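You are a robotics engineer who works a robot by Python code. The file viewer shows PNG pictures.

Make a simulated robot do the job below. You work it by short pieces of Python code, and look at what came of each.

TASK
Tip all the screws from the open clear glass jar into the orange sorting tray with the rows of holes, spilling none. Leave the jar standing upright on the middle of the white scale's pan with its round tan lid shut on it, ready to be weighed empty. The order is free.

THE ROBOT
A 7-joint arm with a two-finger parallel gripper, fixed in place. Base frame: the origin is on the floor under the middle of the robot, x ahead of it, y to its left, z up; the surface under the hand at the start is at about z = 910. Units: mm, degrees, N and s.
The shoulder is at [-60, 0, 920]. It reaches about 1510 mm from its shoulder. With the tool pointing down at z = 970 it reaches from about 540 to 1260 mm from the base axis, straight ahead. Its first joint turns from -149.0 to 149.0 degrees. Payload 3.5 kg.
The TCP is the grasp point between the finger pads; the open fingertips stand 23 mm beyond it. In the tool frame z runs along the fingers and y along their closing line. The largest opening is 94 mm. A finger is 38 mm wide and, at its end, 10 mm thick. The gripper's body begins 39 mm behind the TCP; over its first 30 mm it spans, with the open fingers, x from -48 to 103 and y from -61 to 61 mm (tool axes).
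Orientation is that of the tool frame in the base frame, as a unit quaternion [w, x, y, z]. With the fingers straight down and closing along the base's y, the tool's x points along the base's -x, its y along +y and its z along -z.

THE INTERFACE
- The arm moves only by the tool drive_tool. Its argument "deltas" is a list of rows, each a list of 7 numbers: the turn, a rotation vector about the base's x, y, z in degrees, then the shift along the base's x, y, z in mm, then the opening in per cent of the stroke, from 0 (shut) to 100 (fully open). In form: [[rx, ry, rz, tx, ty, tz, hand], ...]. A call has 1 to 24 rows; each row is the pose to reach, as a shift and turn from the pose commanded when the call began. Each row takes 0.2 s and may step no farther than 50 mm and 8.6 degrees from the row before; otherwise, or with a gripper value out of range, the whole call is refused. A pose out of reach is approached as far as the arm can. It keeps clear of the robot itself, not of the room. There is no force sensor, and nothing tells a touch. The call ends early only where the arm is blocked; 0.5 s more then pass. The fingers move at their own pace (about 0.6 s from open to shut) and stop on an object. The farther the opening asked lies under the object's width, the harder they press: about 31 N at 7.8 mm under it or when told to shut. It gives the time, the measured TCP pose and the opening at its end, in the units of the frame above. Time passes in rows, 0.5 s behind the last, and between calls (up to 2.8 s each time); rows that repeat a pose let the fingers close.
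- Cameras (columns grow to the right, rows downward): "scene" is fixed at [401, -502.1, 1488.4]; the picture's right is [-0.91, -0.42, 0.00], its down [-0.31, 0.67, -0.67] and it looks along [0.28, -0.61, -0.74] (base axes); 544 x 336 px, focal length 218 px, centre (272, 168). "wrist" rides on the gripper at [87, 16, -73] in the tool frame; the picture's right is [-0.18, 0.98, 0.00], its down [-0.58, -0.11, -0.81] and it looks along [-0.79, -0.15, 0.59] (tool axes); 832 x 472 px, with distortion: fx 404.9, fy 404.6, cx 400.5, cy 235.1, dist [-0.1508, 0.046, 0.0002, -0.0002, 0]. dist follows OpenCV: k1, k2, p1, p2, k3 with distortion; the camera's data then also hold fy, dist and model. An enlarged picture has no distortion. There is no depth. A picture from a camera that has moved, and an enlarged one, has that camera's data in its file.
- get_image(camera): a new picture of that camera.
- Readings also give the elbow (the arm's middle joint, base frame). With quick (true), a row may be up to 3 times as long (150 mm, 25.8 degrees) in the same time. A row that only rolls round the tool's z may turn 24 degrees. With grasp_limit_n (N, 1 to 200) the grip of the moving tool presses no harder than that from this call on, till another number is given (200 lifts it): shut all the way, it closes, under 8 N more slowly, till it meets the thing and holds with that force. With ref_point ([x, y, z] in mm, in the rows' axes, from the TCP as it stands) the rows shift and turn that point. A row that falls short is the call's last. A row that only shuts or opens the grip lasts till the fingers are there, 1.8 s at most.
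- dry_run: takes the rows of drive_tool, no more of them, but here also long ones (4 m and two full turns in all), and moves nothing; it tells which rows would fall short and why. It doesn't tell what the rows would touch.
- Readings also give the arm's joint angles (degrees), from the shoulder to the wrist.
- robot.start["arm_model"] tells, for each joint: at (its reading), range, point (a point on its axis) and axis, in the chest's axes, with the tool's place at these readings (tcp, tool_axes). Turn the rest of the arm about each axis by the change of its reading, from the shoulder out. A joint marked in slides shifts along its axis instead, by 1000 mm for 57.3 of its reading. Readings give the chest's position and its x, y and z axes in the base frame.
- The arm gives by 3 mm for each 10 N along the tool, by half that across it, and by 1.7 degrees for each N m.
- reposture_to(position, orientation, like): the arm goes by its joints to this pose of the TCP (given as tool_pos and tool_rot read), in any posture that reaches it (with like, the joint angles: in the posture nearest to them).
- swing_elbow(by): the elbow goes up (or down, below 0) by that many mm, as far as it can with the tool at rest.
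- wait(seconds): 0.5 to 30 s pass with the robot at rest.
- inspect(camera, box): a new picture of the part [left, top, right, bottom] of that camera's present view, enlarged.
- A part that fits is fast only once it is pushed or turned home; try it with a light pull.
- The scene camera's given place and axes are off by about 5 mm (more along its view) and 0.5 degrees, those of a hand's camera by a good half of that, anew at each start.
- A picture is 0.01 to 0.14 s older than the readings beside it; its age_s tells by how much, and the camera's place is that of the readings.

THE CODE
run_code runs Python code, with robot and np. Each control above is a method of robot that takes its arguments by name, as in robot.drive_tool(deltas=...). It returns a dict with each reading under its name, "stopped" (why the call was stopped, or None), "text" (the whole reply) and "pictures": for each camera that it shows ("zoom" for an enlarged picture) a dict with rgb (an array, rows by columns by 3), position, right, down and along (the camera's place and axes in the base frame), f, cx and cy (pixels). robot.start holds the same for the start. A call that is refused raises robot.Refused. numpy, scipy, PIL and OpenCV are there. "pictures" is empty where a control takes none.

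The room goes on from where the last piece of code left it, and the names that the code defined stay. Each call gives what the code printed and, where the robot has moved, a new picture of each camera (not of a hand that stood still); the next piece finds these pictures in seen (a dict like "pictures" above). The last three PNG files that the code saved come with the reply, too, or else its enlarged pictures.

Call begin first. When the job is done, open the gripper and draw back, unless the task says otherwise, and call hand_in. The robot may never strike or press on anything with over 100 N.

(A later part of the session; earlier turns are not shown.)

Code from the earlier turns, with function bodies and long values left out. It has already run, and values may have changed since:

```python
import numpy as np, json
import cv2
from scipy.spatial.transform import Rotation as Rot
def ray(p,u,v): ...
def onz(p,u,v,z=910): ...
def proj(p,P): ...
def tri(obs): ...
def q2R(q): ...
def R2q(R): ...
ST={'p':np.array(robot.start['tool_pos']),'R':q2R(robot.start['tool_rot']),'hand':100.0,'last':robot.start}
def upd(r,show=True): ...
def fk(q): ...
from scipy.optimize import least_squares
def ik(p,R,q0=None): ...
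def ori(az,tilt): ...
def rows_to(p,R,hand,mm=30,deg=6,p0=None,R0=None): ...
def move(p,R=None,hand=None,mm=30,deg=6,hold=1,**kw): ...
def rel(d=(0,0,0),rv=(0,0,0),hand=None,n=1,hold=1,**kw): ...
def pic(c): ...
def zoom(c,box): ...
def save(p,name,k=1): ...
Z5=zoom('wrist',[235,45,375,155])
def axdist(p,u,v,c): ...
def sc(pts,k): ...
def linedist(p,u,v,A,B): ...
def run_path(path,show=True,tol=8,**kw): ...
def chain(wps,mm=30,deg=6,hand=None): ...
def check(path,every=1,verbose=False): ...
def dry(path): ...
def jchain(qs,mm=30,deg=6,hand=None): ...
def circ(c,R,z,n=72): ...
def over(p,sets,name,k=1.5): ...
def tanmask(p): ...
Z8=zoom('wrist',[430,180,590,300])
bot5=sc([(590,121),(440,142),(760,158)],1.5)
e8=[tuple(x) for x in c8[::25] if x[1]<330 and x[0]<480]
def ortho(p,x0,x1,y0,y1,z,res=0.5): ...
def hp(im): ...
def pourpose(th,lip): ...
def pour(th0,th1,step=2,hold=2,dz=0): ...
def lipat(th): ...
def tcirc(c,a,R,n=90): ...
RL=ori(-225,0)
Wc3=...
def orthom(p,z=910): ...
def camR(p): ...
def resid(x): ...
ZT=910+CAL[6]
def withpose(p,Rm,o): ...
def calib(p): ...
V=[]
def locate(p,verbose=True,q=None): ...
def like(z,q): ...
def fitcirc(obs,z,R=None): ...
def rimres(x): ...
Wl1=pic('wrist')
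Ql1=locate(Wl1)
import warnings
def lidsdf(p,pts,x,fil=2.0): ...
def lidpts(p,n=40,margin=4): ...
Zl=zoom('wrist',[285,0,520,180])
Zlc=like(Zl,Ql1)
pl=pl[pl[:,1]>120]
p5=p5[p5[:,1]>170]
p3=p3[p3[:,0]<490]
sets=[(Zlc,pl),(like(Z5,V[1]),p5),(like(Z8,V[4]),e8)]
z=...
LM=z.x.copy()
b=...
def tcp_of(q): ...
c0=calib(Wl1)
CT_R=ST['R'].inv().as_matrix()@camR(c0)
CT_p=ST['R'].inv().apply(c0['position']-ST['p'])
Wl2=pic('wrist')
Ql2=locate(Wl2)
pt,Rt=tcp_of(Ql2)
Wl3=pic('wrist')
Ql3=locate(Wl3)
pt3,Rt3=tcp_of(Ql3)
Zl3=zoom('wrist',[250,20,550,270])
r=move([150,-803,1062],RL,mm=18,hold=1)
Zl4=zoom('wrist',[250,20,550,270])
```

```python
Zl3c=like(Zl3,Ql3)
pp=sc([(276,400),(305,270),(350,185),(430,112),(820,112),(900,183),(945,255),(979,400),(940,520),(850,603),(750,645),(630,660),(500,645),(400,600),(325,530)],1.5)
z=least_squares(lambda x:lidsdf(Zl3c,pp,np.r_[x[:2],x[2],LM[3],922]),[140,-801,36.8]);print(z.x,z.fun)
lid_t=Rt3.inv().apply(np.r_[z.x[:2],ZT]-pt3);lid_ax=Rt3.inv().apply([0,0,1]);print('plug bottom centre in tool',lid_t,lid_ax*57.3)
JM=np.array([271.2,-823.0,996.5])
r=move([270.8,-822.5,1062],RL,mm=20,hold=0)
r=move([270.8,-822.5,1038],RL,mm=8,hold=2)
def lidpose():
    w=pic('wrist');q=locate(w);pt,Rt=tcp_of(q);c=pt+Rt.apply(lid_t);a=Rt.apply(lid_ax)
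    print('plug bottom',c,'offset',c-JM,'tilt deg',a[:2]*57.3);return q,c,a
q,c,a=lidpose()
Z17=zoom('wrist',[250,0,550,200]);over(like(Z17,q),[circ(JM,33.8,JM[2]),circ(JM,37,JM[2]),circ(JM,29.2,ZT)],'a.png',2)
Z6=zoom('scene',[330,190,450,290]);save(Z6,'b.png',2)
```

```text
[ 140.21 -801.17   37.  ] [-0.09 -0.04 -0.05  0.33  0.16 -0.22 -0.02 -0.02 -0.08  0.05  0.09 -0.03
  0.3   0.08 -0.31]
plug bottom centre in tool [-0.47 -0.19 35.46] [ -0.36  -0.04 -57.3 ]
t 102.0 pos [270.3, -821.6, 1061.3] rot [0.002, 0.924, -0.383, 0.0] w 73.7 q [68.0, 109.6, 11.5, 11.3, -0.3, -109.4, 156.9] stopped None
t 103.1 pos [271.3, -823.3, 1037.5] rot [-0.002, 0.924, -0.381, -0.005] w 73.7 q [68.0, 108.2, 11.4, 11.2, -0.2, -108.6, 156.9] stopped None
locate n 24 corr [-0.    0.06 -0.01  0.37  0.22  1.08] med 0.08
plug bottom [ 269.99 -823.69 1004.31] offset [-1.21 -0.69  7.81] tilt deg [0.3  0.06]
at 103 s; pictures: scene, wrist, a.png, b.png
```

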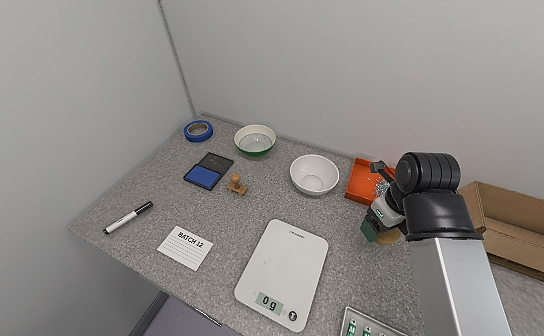

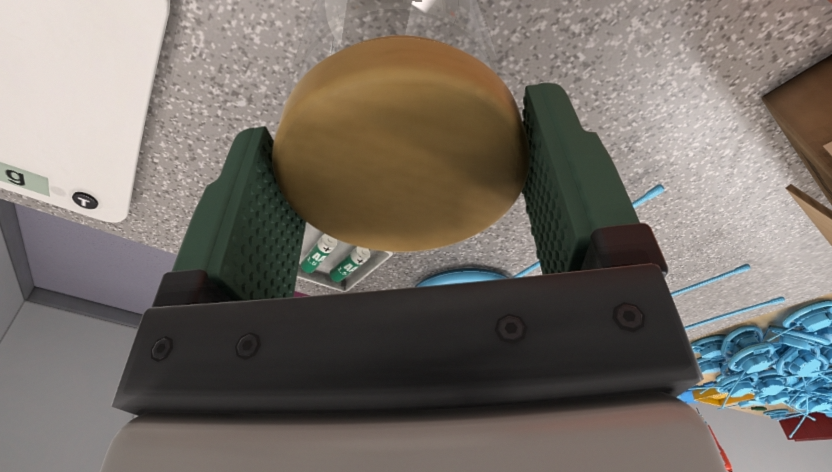

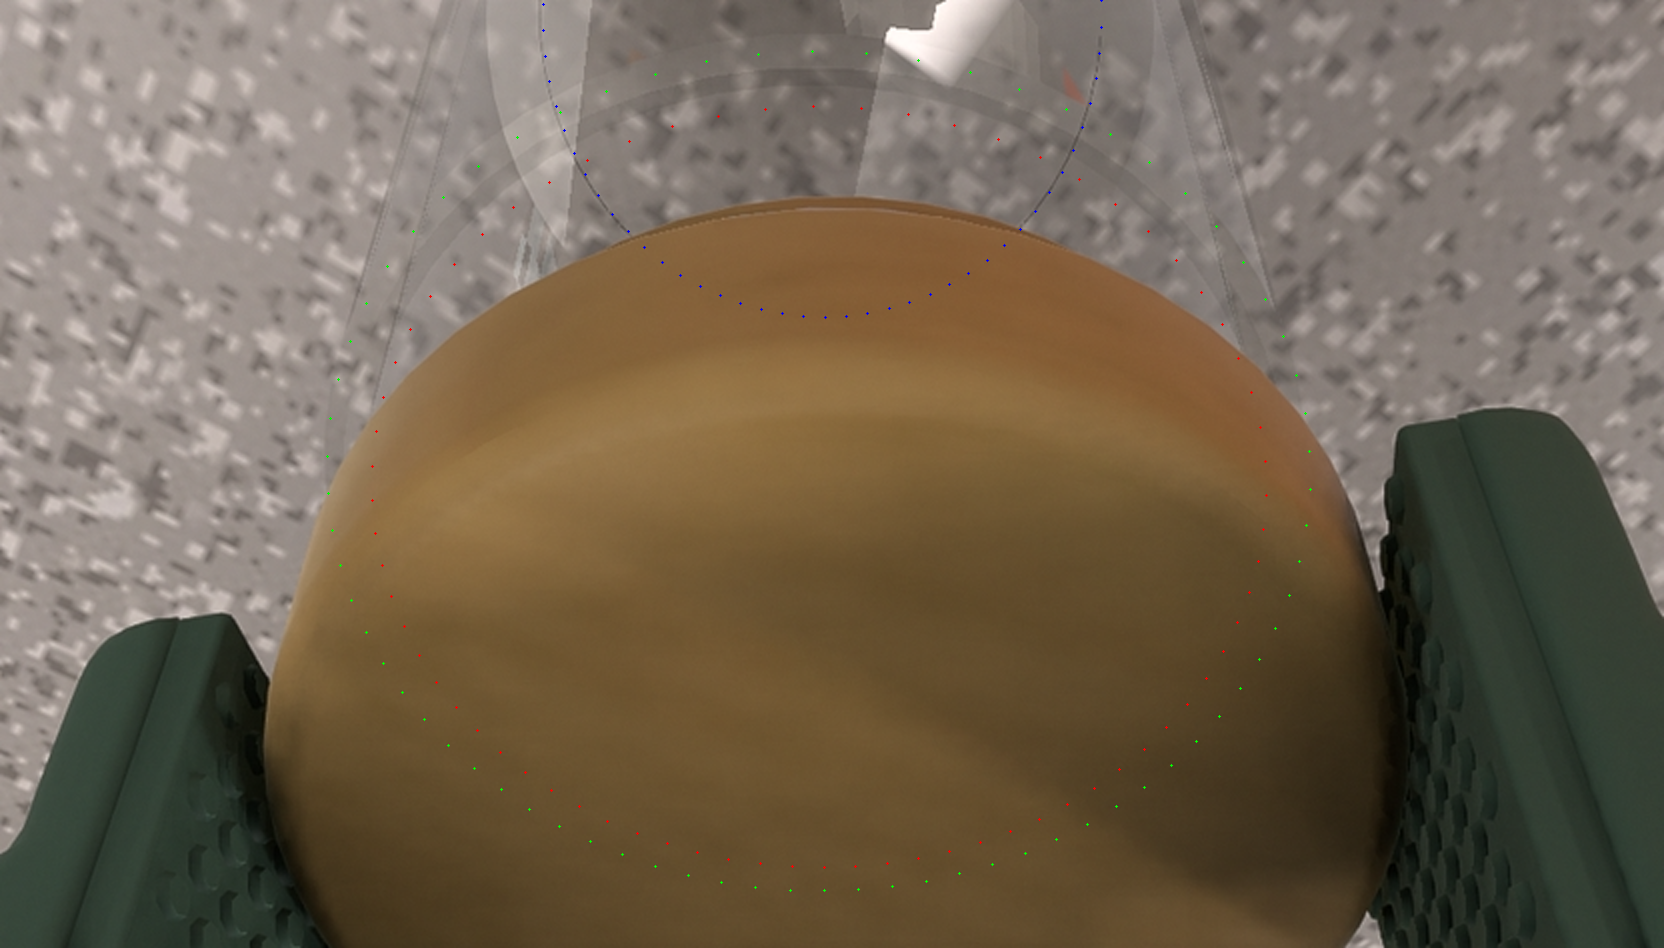

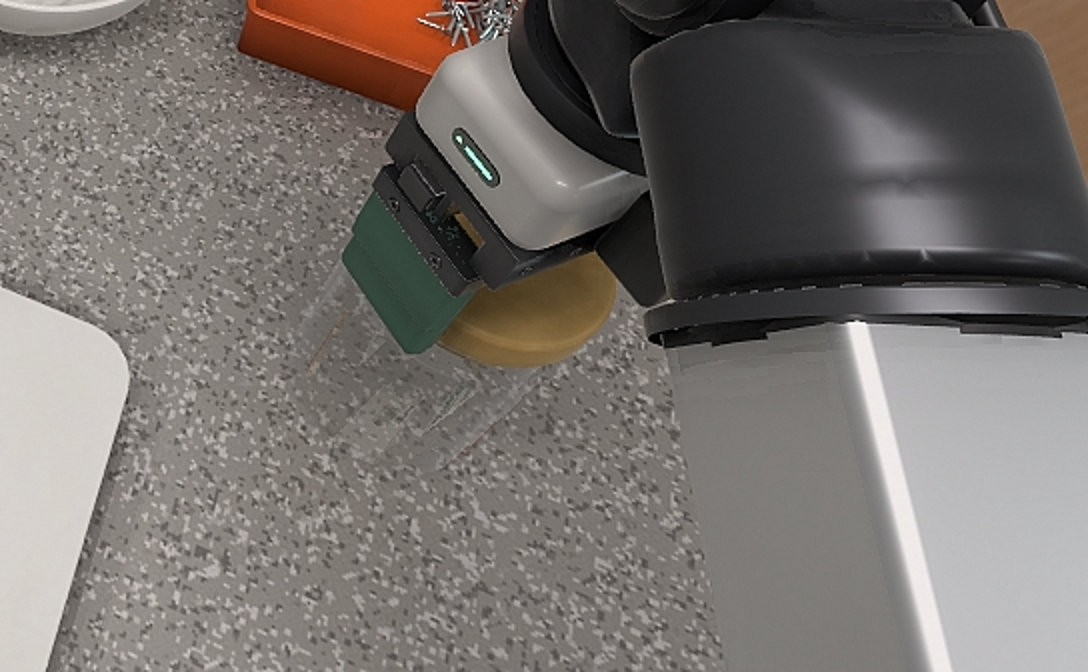

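```python
r=rel([1.4,0.4,-5],n=3,hold=2)
q,c,a=lidpose()
d=np.r_[np.clip(JM[:2]+[0.2,-0.2]-c[:2],-1.5,1.5),JM[2]-2.5-c[2]];print(d)
r=rel(d,n=4,hold=2)
q,c,a=lidpose()
Z17=zoom('wrist',[250,0,550,200]);over(like(Z17,q),[circ(JM,33.8,JM[2]),circ(JM,37,JM[2]),circ(JM,29.2,ZT)],'a.png',2)
```

```text
t 104.3 pos [271.6, -823.3, 1033.0] rot [-0.002, 0.924, -0.381, -0.005] w 73.7 q [67.9, 107.9, 11.3, 11.2, -0.2, -108.3, 157.0] stopped None
locate n 20 corr [-0.02  0.02  0.02  0.1   0.39  0.21] med 0.08
plug bottom [ 271.4  -823.34  999.05] offset [ 0.2  -0.34  2.55] tilt deg [0.31 0.06]
[-0.    0.14 -5.05]
t 105.6 pos [272.9, -823.5, 1027.5] rot [-0.002, 0.924, -0.381, -0.005] w 73.7 q [67.8, 107.6, 11.3, 11.1, -0.2, -108.0, 157.0] stopped None
locate n 20 corr [-0.   -0.02  0.03 -0.95  1.41  0.6 ] med 0.09
plug bottom [ 271.89 -823.85  994.21] offset [ 0.69 -0.85 -2.29] tilt deg [0.35 0.03]
at 106 s; pictures: scene, wrist, a.png
```

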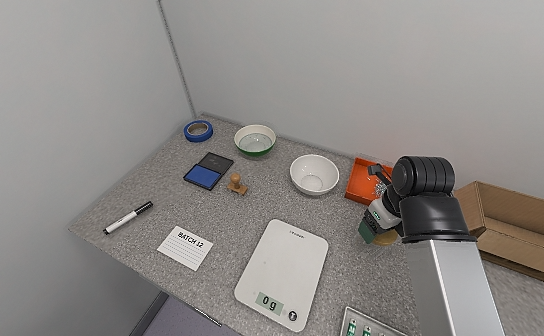

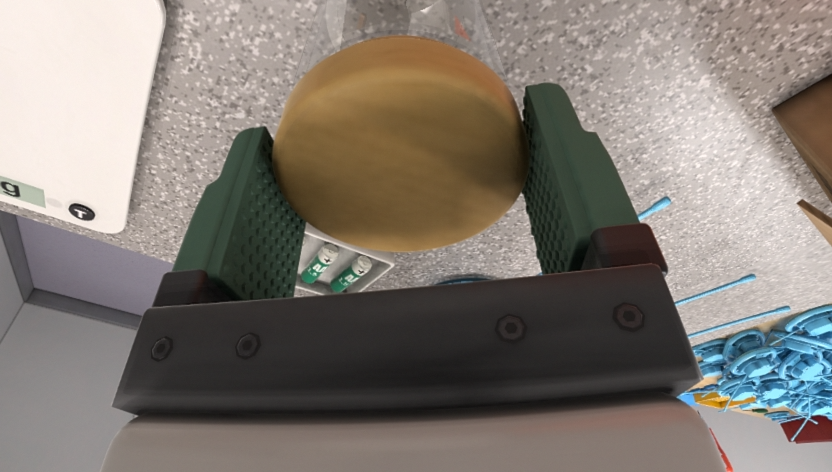

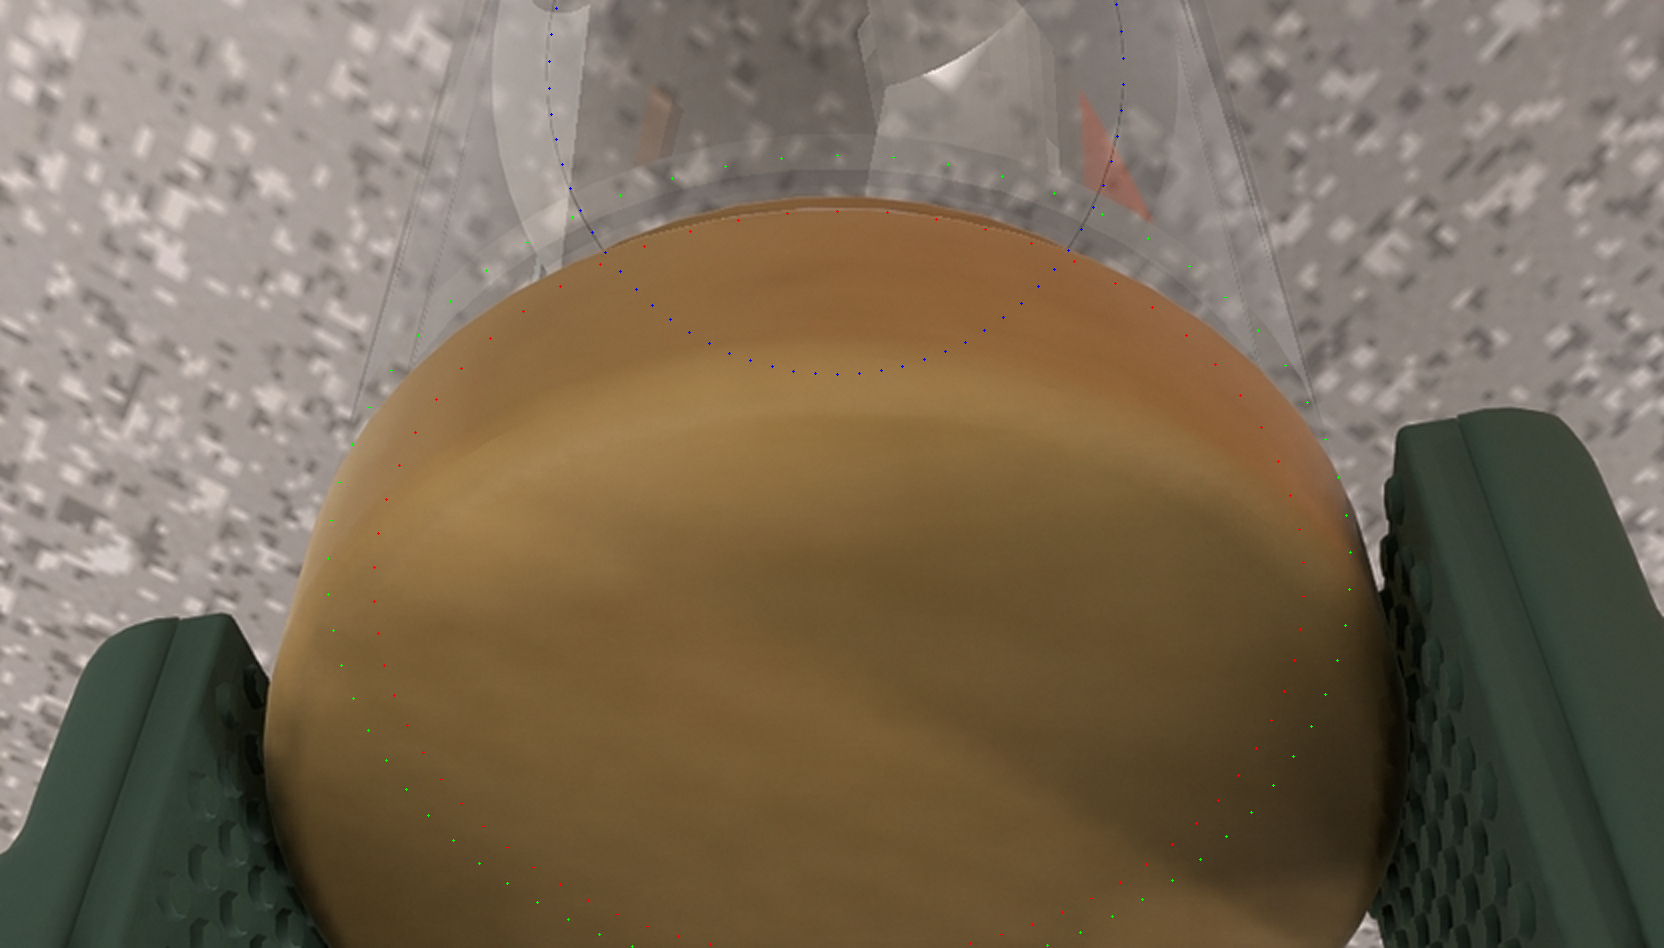

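```python
zc=c[2];z_read0=ST['p'][2];cum=0
for dz,dxy in [(3,(-0.3,0.3)),(3,(0,0)),(3,(0,0)),(3,(0,0))]:
    r=rel([dxy[0],dxy[1],-dz],n=2,hold=2);cum+=dz
    q,c,a=lidpose();print('   commanded',cum,'real',round(zc-c[2],2),'lag',round(cum-(zc-c[2]),2))
Z18=zoom('wrist',[250,20,550,270]);save(Z18,'a.png',1.5)
```

```text
t 106.5 pos [273.5, -824.1, 1024.4] rot [-0.002, 0.924, -0.381, -0.005] w 73.7 q [67.8, 107.4, 11.3, 11.1, -0.2, -107.8, 157.0] stopped None
locate n 19 corr [-0.11  0.13  0.14 -0.44 -0.24  0.59] med 0.05
plug bottom [ 272.   -823.3   990.88] offset [ 0.8  -0.3  -5.62] tilt deg [0.38 0.07]
   commanded 3 real 3.34 lag -0.34
t 107.5 pos [273.9, -822.9, 1020.4] rot [-0.002, 0.924, -0.381, -0.005] w 73.7 q [67.8, 107.2, 11.2, 11.1, -0.2, -107.6, 157.0] stopped None
locate n 18 corr [-0.08  0.17  0.07 -0.36 -0.27  0.23] med 0.05
plug bottom [ 271.97 -823.05  987.53] offset [ 0.77 -0.05 -8.97] tilt deg [0.38 0.07]
   commanded 6 real 6.69 lag -0.69
t 108.4 pos [272.2, -821.9, 1018.9] rot [-0.002, 0.924, -0.381, -0.005] w 73.7 q [67.8, 107.1, 11.2, 11.0, -0.2, -107.5, 157.0] stopped None
locate n 22 corr [-0.08  0.04  0.05  0.2   0.97 -0.31] med 0.05
plug bottom [ 271.94 -822.78  985.38] offset [  0.74   0.22 -11.12] tilt deg [0.38 0.06]
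   commanded 9 real 8.83 lag 0.17
t 109.3 pos [272.6, -822.0, 1017.6] rot [-0.003, 0.924, -0.382, -0.002] w 73.7 q [67.9, 107.0, 11.2, 11.0, 0.0, -107.4, 157.0] stopped None
locate n 22 corr [-0.09  0.23 -0.05  0.49 -0.03 -0.15] med 0.05
plug bottom [ 271.39 -822.98  984.65] offset [  0.19   0.02 -11.85] tilt deg [0.18 0.01]
   commanded 12 real 9.56 lag 2.44
at 109 s; pictures: scene, wrist, a.png
```

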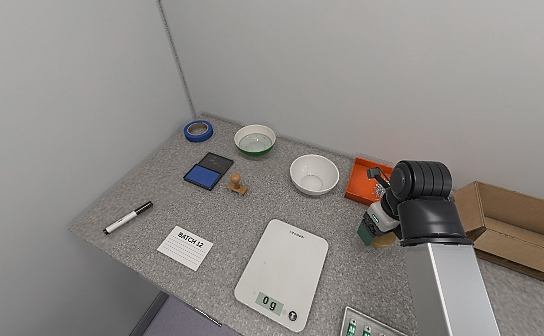

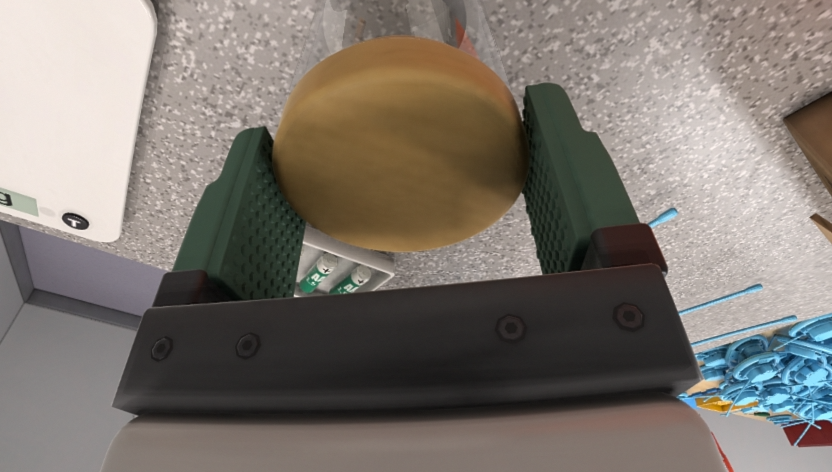

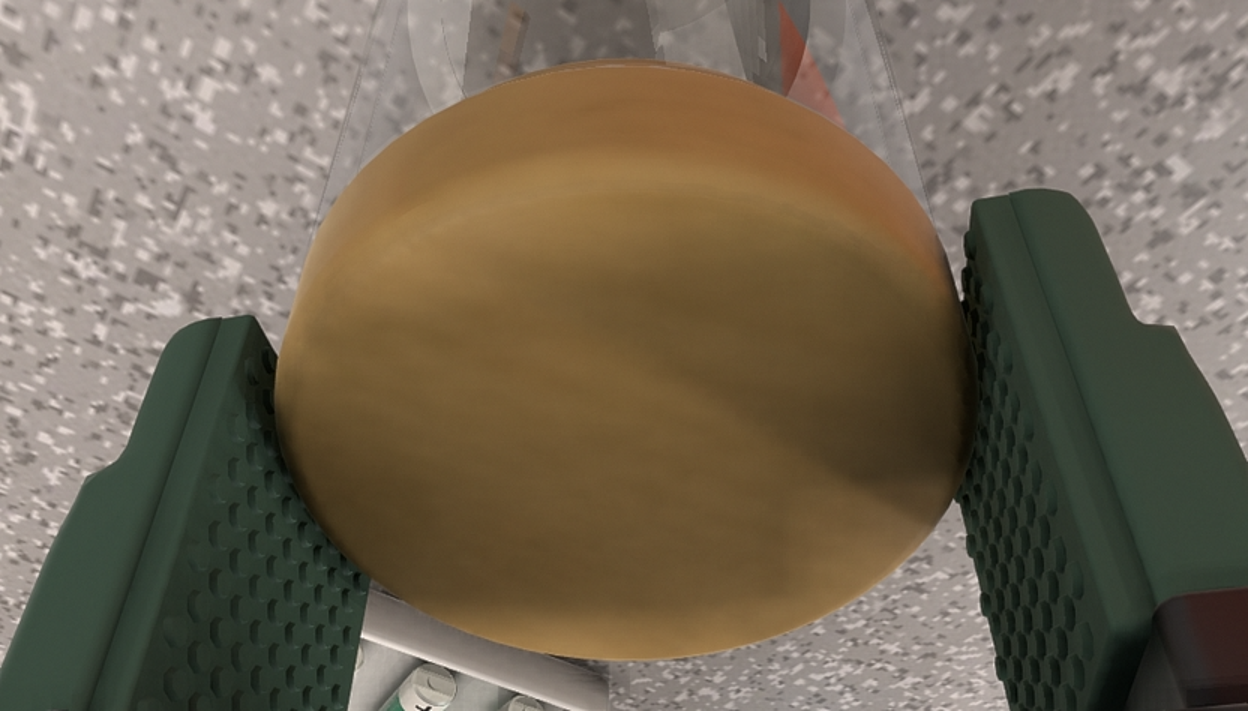

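```python
for dz in (3,2.5):
    r=rel([0,0,-dz],n=2,hold=3);cum+=dz
    q,c,a=lidpose();print('   commanded',cum,'real',round(zc-c[2],2),'lag',round(cum-(zc-c[2]),2))
Z18=zoom('wrist',[250,20,550,270]);save(Z18,'a.png',1.5)
Z6=zoom('scene',[345,205,405,265]);save(Z6,'b.png',2)
```

```text
t 110.4 pos [272.6, -822.0, 1017.6] rot [-0.003, 0.924, -0.382, -0.002] w 73.7 q [67.9, 107.0, 11.2, 11.0, 0.0, -107.4, 157.0] stopped None
locate n 22 corr [-0.09  0.23 -0.05  0.51 -0.04 -0.12] med 0.05
plug bottom [ 271.4  -822.94  984.64] offset [  0.2    0.06 -11.86] tilt deg [0.19 0.03]
   commanded 15 real 9.57 lag 5.43
t 111.5 pos [272.6, -821.9, 1017.6] rot [-0.003, 0.924, -0.382, -0.002] w 73.7 q [67.9, 107.0, 11.2, 11.1, 0.0, -107.4, 157.0] stopped None
locate n 22 corr [-0.09  0.22 -0.04  0.48  0.02 -0.22] med 0.05
plug bottom [ 271.39 -822.91  984.62] offset [  0.19   0.09 -11.88] tilt deg [0.18 0.05]
   commanded 17.5 real 9.59 lag 7.91
at 112 s; pictures: scene, wrist, a.png, b.png
```

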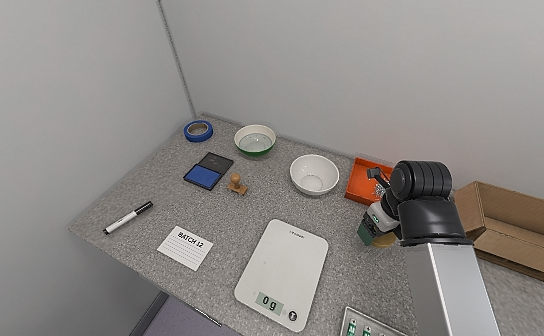

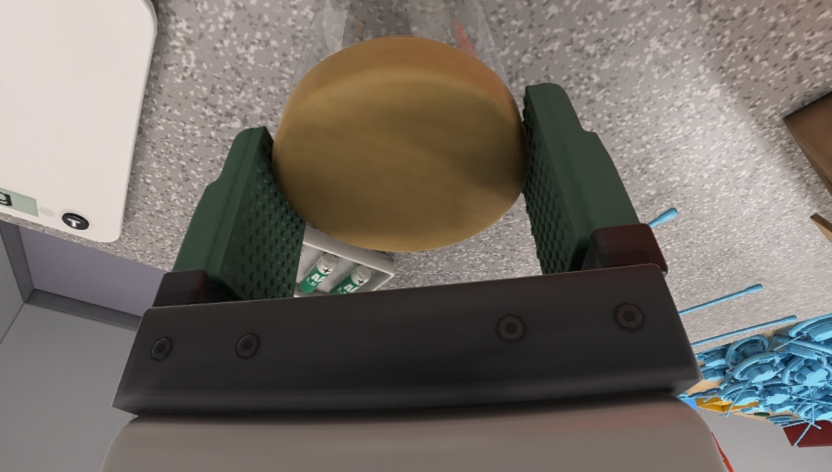

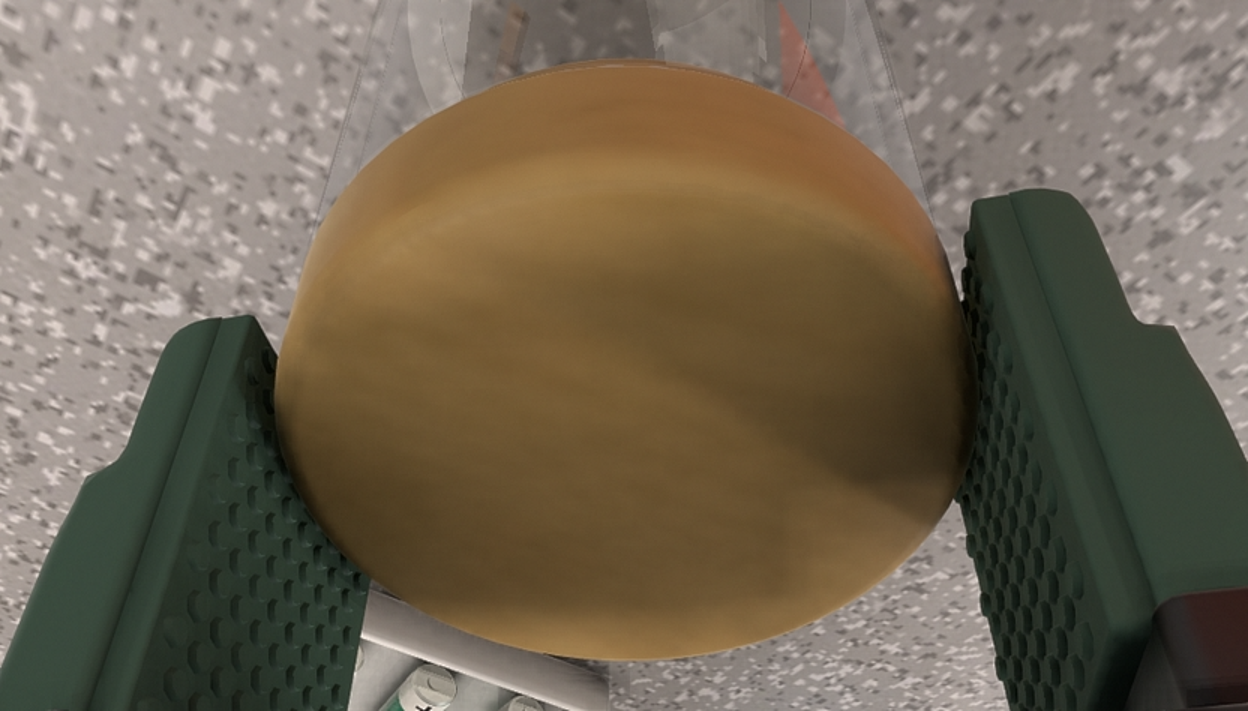

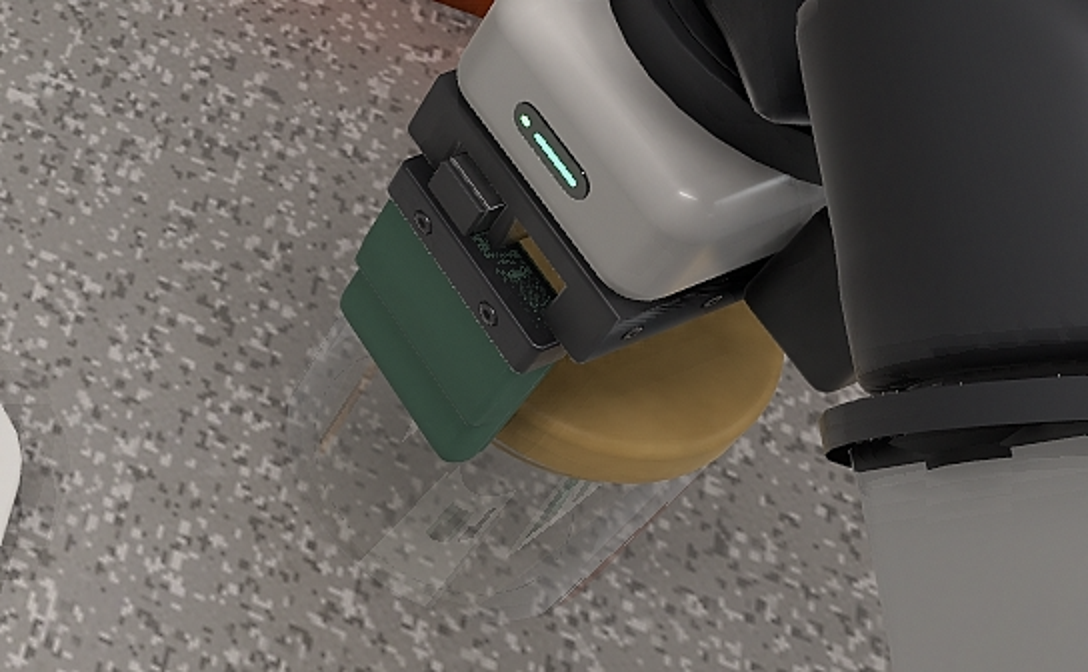

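```python
Za=zoom('wrist',[290,0,520,110]);Sa=zoom('scene',[355,215,405,265])
r=rel([0,0,8.4],n=4,hold=1)
r=rel([0,0,6],n=4,hold=4)
q,c,a=lidpose()
Zb=zoom('wrist',[290,0,520,110]);Sb=zoom('scene',[355,215,405,265])
save(np.vstack([Za['rgb'],Zb['rgb']]),'a.png',1.4);save(np.hstack([Sa['rgb'],Sb['rgb']]),'b.png',1.5)
```

```text
t 112.6 pos [272.8, -821.8, 1018.0] rot [-0.003, 0.924, -0.382, -0.002] w 73.7 q [67.9, 107.1, 11.2, 11.0, 0.0, -107.5, 157.0] stopped None
t 114.3 pos [273.1, -821.7, 1023.6] rot [-0.001, 0.924, -0.382, -0.005] w 73.7 q [67.8, 107.4, 11.2, 11.1, -0.2, -107.7, 157.0] stopped None
locate n 19 corr [-0.03  0.05  0.05  0.48 -0.02 -0.07] med 0.05
plug bottom [ 271.61 -822.11  989.82] offset [ 0.41  0.89 -6.68] tilt deg [0.38 0.08]
at 114 s; pictures: scene, wrist, a.png, b.png
```

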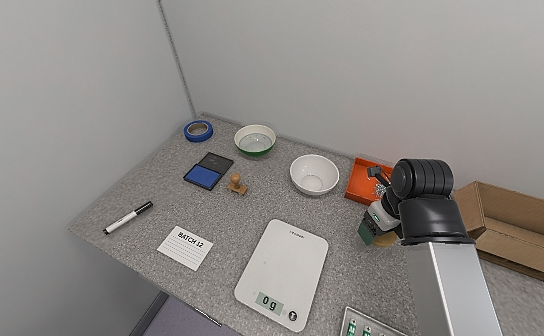

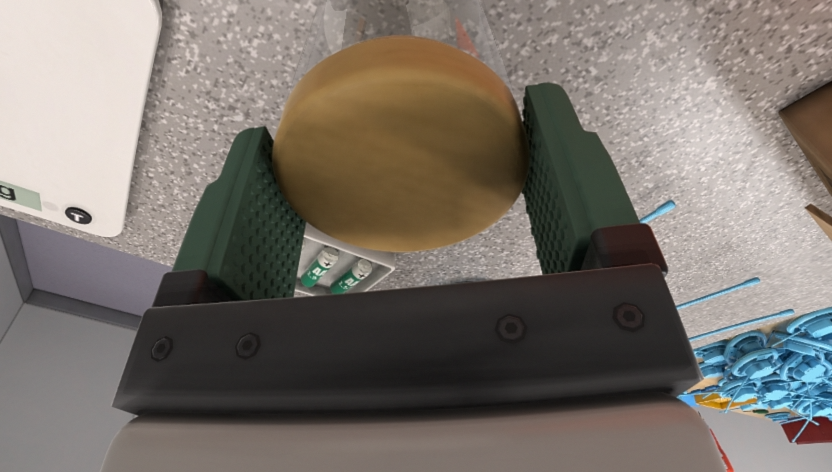

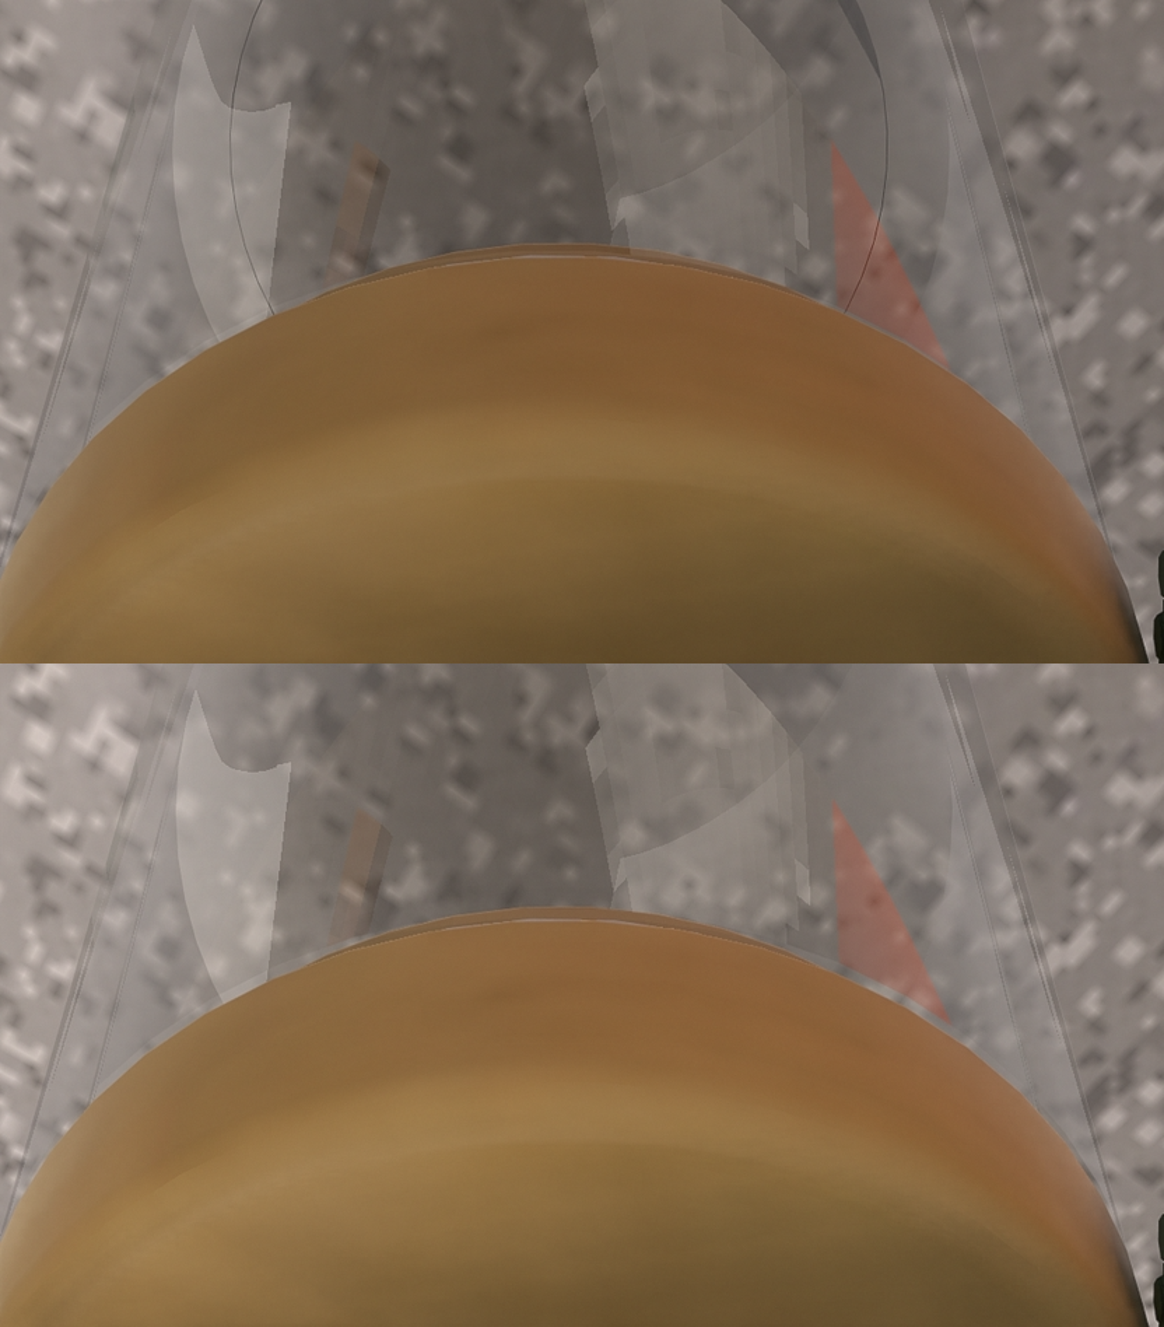

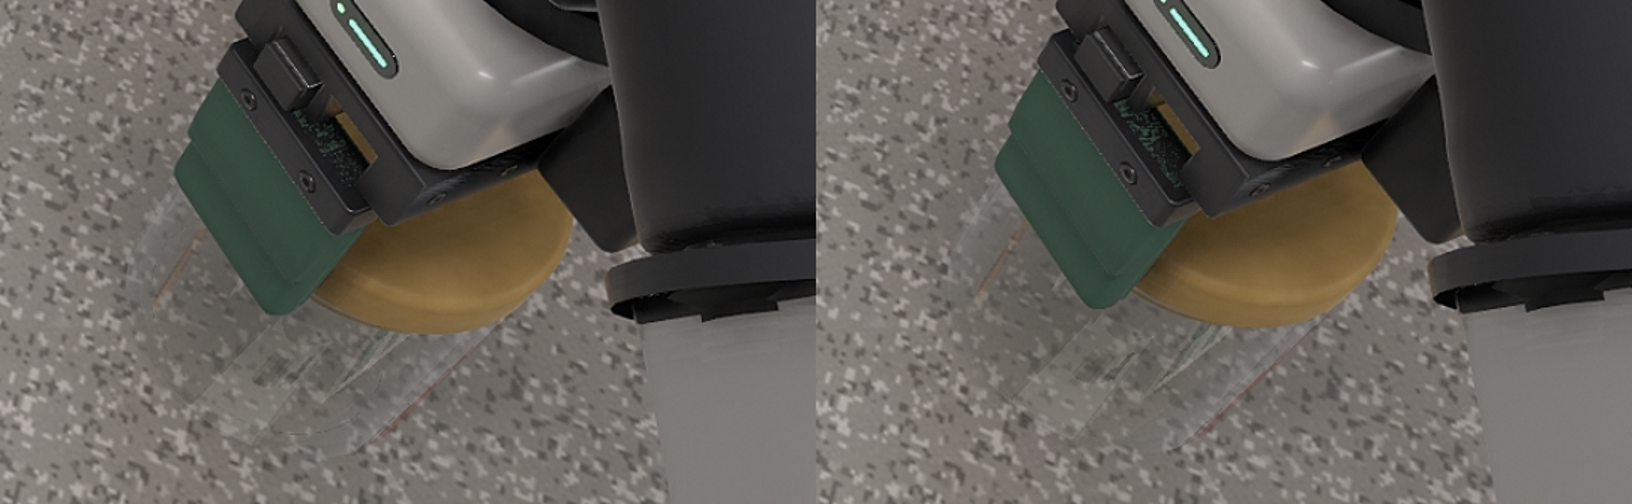

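```python
r=rel([0,0,-6],n=4,hold=1)
r=rel([0,0,-7],n=4,hold=3);q,c,a=lidpose()
r=rel([0,0,6.3],n=4,hold=1)
r=robot.drive_tool(deltas=[[0,0,0,0,0,0,h] for h in (72,78,82,88,100,100)]);upd(r);ST['hand']=100
r=move(ST['p']+[0,0,45],RL,mm=12)
Wj=pic('wrist');Qj=locate(Wj)
# scale top: height from two views of the lettering and corners
def ortho2(p,z): return ortho(p,340,560,-820,-550,z,0.4)
def hp2(im):
    g=cv2.cvtColor(im,cv2.COLOR_RGB2GRAY).astype(np.float32);g=cv2.GaussianBlur(g,(0,0),2)-cv2.GaussianBlur(g,(0,0),8);return (g-g.mean())/g.std()
for z in np.arange(920,938,1.5):
    A=[hp2(ortho(p,420,480,-780,-752,z,0.3)) for p in (V[2],V[3],V[4],V[10],V[0])]
    print(z,[round(float((A[2]*x).mean()),2) for x in A])
Ss=zoom('scene',[225,205,345,336])
save(np.hstack([ortho2(Ss,929),ortho2(V[4],929),ortho2(V[2],929)]),'a.png',1)
```

```text
t 115.5 pos [271.9, -822.8, 1017.7] rot [-0.002, 0.924, -0.382, -0.004] w 73.7 q [67.9, 107.1, 11.2, 11.1, -0.2, -107.5, 157.0] stopped None
t 117.0 pos [271.7, -822.7, 1017.6] rot [-0.002, 0.924, -0.382, -0.003] w 73.7 q [67.9, 107.0, 11.2, 11.1, -0.1, -107.4, 157.0] stopped None
locate n 22 corr [-0.15  0.18  0.08 -0.5   0.47  0.69] med 0.06
plug bottom [ 271.23 -823.06  984.97] offset [  0.03  -0.06 -11.53] tilt deg [0.22 0.04]
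t 118.1 pos [271.7, -822.7, 1017.6] rot [-0.002, 0.924, -0.382, -0.003] w 73.7 q [67.9, 107.1, 11.2, 11.0, -0.1, -107.4, 157.0] stopped None
t 119.9 pos [273.0, -822.8, 1017.6] rot [-0.005, 0.924, -0.382, -0.001] w 93.6 q [67.9, 107.0, 11.2, 11.1, 0.1, -107.5, 157.0] stopped None
t 121.2 pos [272.9, -821.5, 1062.7] rot [0.001, 0.924, -0.382, -0.002] w 93.6 q [67.8, 109.7, 11.5, 11.4, -0.3, -109.7, 157.0] stopped None
locate n 46 corr [-0.04 -0.03  0.04  0.28 -0.81  0.48] med 0.05
920.0 [0.15, 0.15, 1.0, 0.68, 0.17]
921.5 [0.26, 0.18, 1.0, 0.73, 0.31]
923.0 [0.35, 0.28, 1.0, 0.83, 0.5]
924.5 [0.4, 0.46, 1.0, 0.92, 0.65]
926.0 [0.49, 0.69, 1.0, 0.97, 0.79]
927.5 [0.71, 0.89, 1.0, 0.99, 0.89]
929.0 [0.92, 0.99, 1.0, 0.97, 0.91]
930.5 [0.85, 0.93, 1.0, 0.9, 0.87]
932.0 [0.54, 0.75, 1.0, 0.82, 0.77]
933.5 [0.29, 0.54, 1.0, 0.72, 0.62]
935.0 [0.22, 0.38, 1.0, 0.64, 0.46]
936.5 [0.18, 0.28, 1.0, 0.58, 0.3]
at 121 s; pictures: scene, wrist, a.png
```

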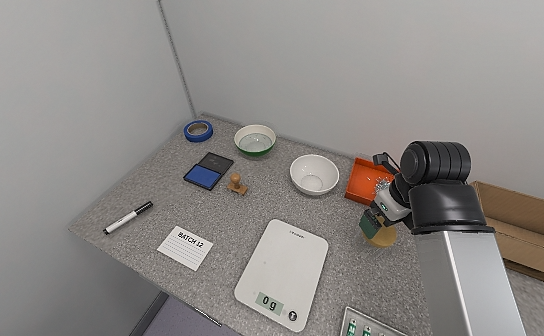

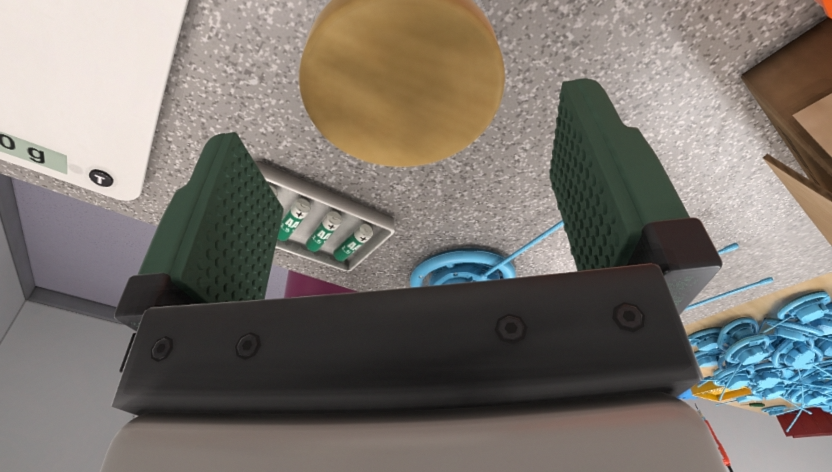

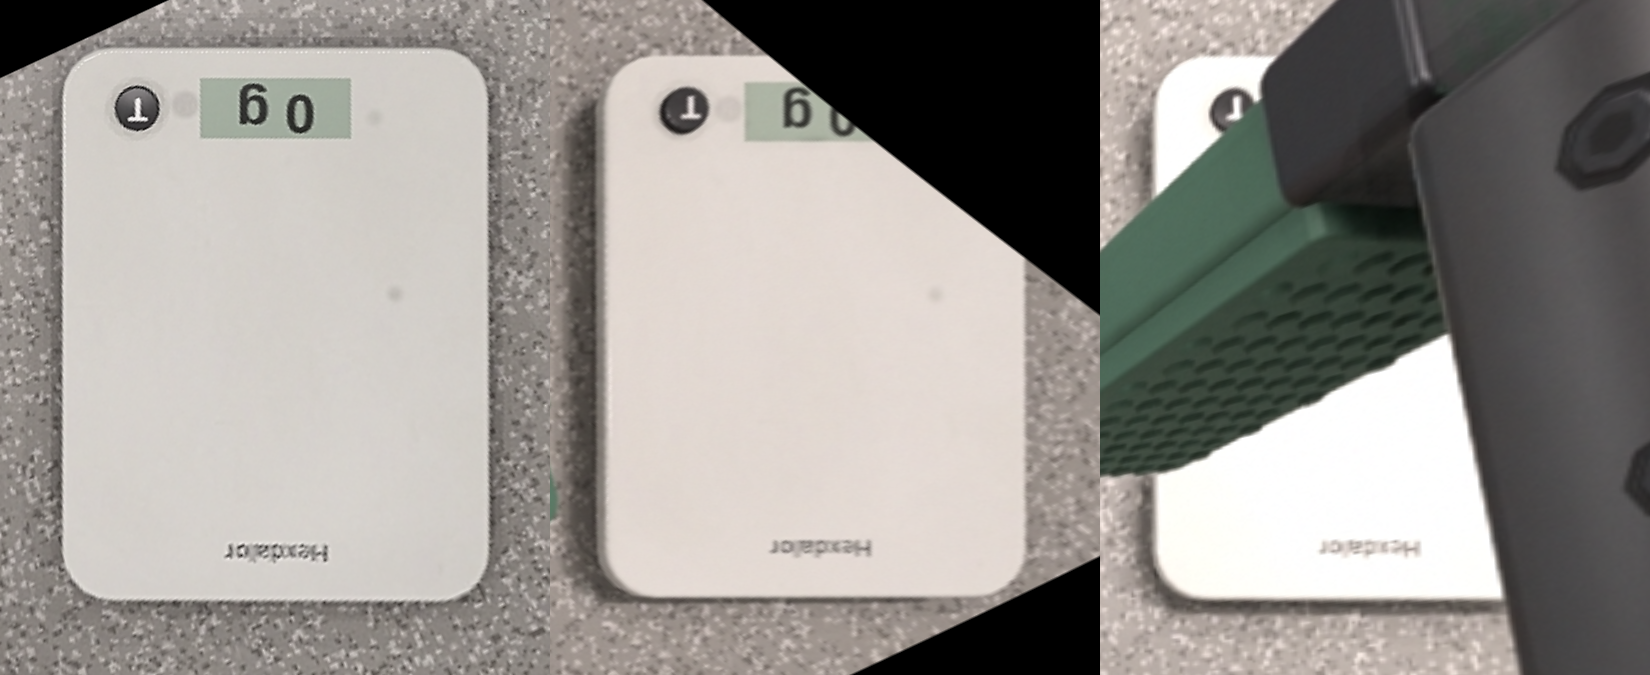

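```python
r=move([271.5,-822.6,1020],RL,mm=12,hold=0)
r=move([271.5,-822.6,992],RL,mm=7,hold=1)
r=robot.drive_tool(deltas=[[0,0,0,0,0,0,h] for h in (92,85,80,76,70,60,60,60)]);upd(r);ST['hand']=60
Wk=pic('wrist');Qk=locate(Wk);ptk,Rtk=tcp_of(Qk);print(ptk)
Zk=zoom('wrist',[250,0,550,200]);over(like(Zk,Qk),[circ(JM,29.2,ZT)],'a.png',1.5)
K_p,K_R=ST['p'].copy(),ST['R']
foot_t=Rtk.inv().apply(np.r_[JM[:2],ZT]-ptk);print(foot_t)
r=rel([0,0,45],n=6,hold=1)
```

```text
t 122.5 pos [270.6, -822.7, 1018.8] rot [0.003, 0.924, -0.382, 0.001] w 93.6 q [68.0, 107.2, 11.1, 11.0, -0.2, -106.8, 156.9] stopped None
t 123.7 pos [271.2, -822.1, 994.3] rot [0.0, 0.924, -0.382, -0.001] w 93.6 q [68.0, 105.6, 11.0, 10.8, -0.2, -105.7, 156.9] stopped None
t 125.7 pos [271.5, -822.3, 994.3] rot [-0.001, 0.924, -0.382, 0.0] w 73.9 q [68.0, 105.6, 11.0, 10.8, 0.0, -105.5, 156.9] stopped None
locate n 26 corr [-0.03  0.06 -0.04  0.58 -0.1   0.75] med 0.04
[ 270.77 -824.76  995.42]
[-0.79 -1.69 83.74]
t 127.4 pos [270.9, -822.8, 1037.6] rot [-0.001, 0.924, -0.382, 0.0] w 73.9 q [68.0, 108.3, 11.3, 11.2, 0.1, -108.2, 157.0] stopped None
at 127 s; pictures: scene, wrist, a.png
```

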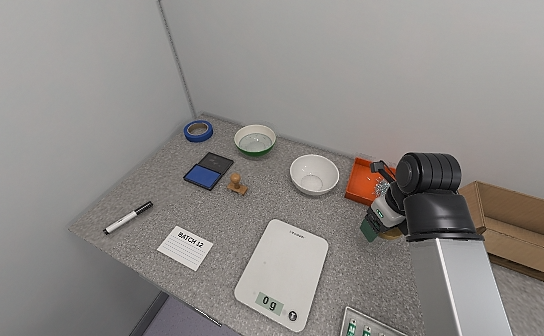

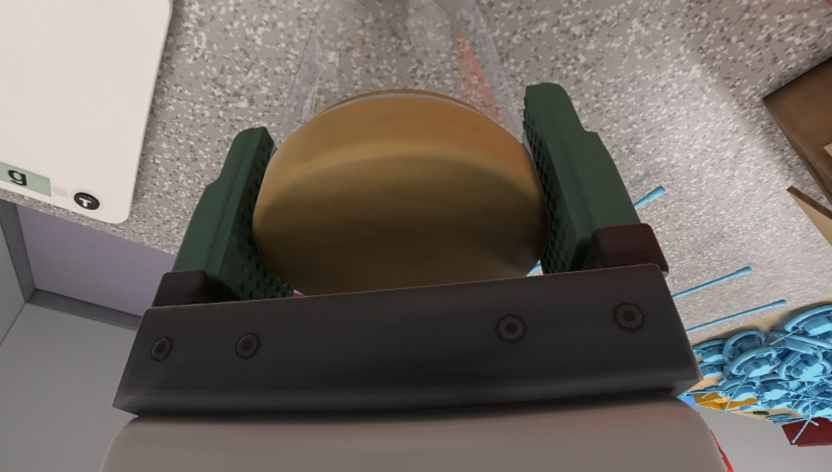

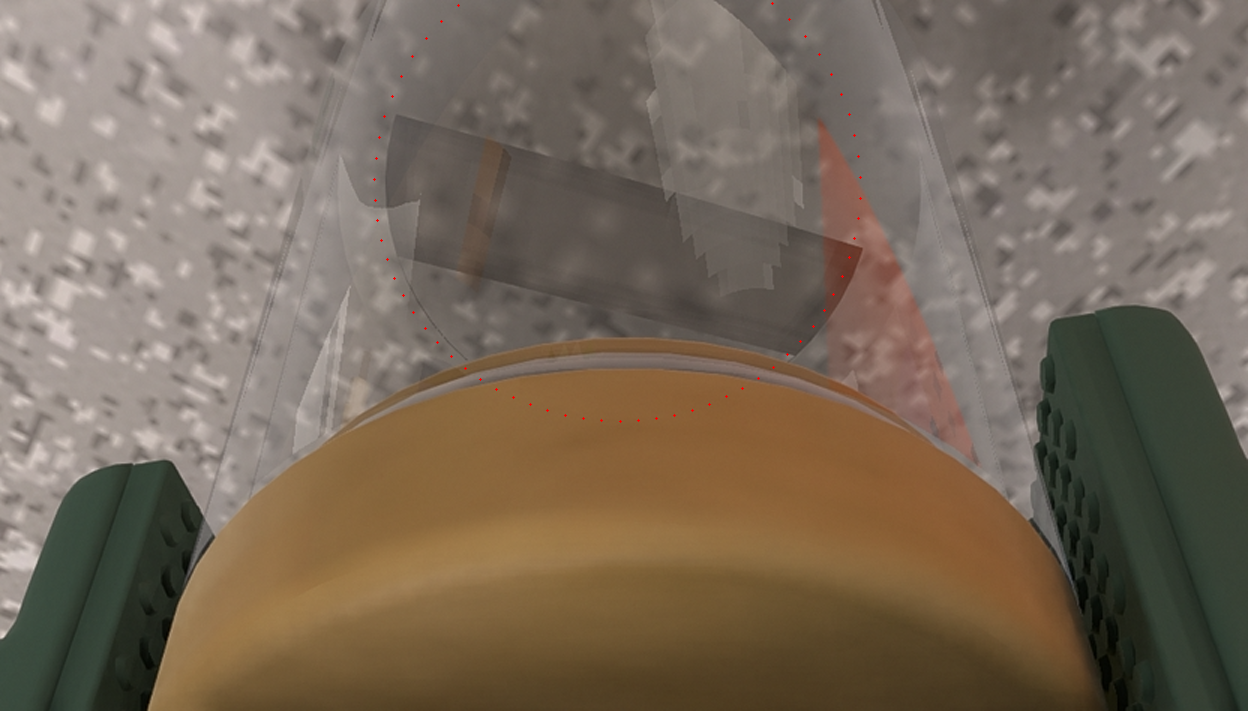

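```python
foot_t[1]=0
RS_=ori(-200,0)
TG=np.array([446.5,-687.0,929.2])
path=chain([([360,-760,1042],ori(-212,0)),([446.8,-686.5,1040],RS_),([446.8,-686.5,1019],RS_)],mm=14,deg=3)
check(path,2);r=dry(path)
if 'every row is in reach' in r['text']:
    r=run_path(path+[path[-1]])
    w=pic('wrist');q=locate(w);pt,Rt=tcp_of(q);print('foot',pt+Rt.apply(foot_t),'tilt',Rt.apply(Rtk.inv().apply([0,0,1]))[:2]*57.3)
```

```text
qmin [  53.54  107.65   10.22   10.22    0.   -108.92  146.46] 
qmax [  67.2   108.92   11.22   11.22    0.08 -107.65  156.13] 
qend [  53.54  107.65   10.22   10.22    0.   -107.65  146.46]
DRY: every row is in reach
t 131.7 pos [447.9, -686.4, 1019.1] rot [-0.001, 0.984, -0.176, -0.001] w 73.9 q [53.4, 107.7, 10.3, 10.1, -0.1, -107.8, 146.8] stopped None
locate n 133 corr [-0.11  0.08 -0.11 -2.22 -0.95 -0.82] med 0.03
foot [ 444.72 -689.09  936.94] tilt [0.12 0.05]
at 132 s; pictures: scene, wrist
```

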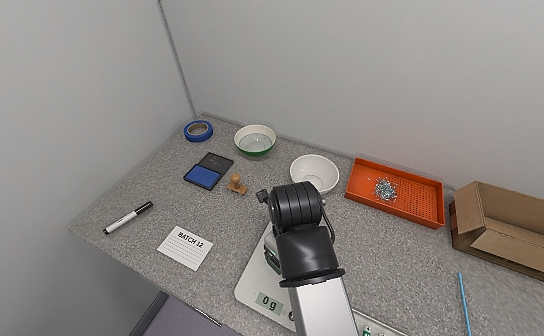

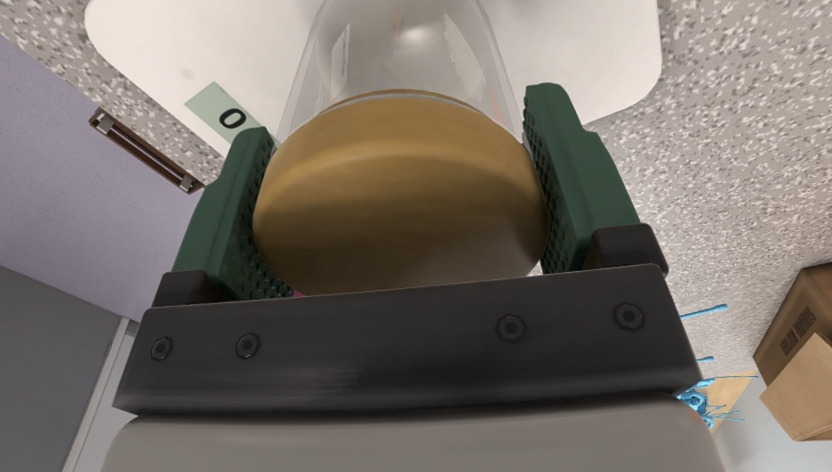

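```python
r=rel([1.8,2.0,-5.5],n=4,hold=1)
ims=[]
for dz in (1.6,1.2):
    r=rel([0,0,-dz],n=2,hold=2)
    w=pic('wrist');q=locate(w);pt,Rt=tcp_of(q);print('foot',pt+Rt.apply(foot_t))
    ims.append(zoom('scene',[240,280,300,320])['rgb'])
save(np.hstack(ims),'a.png',1)
```

```text
t 132.8 pos [450.0, -685.9, 1014.0] rot [-0.001, 0.984, -0.176, -0.001] w 73.9 q [53.3, 107.4, 10.2, 10.1, -0.1, -107.5, 146.9] stopped None
t 134.0 pos [449.4, -684.3, 1012.5] rot [-0.001, 0.984, -0.176, -0.001] w 73.9 q [53.2, 107.3, 10.2, 10.1, -0.1, -107.4, 146.9] stopped None
locate n 111 corr [-0.11  0.12 -0.15 -2.62 -1.62  0.3 ] med 0.04
foot [ 446.02 -687.09  930.26]
t 134.9 pos [449.3, -684.4, 1010.6] rot [-0.001, 0.984, -0.176, -0.001] w 73.9 q [53.3, 107.3, 10.2, 10.0, -0.1, -107.3, 146.9] stopped None
locate n 111 corr [-0.1   0.14 -0.07 -2.59 -1.06  0.06] med 0.04
foot [ 445.23 -687.3   928.83]
at 135 s; pictures: scene, wrist, a.png
```

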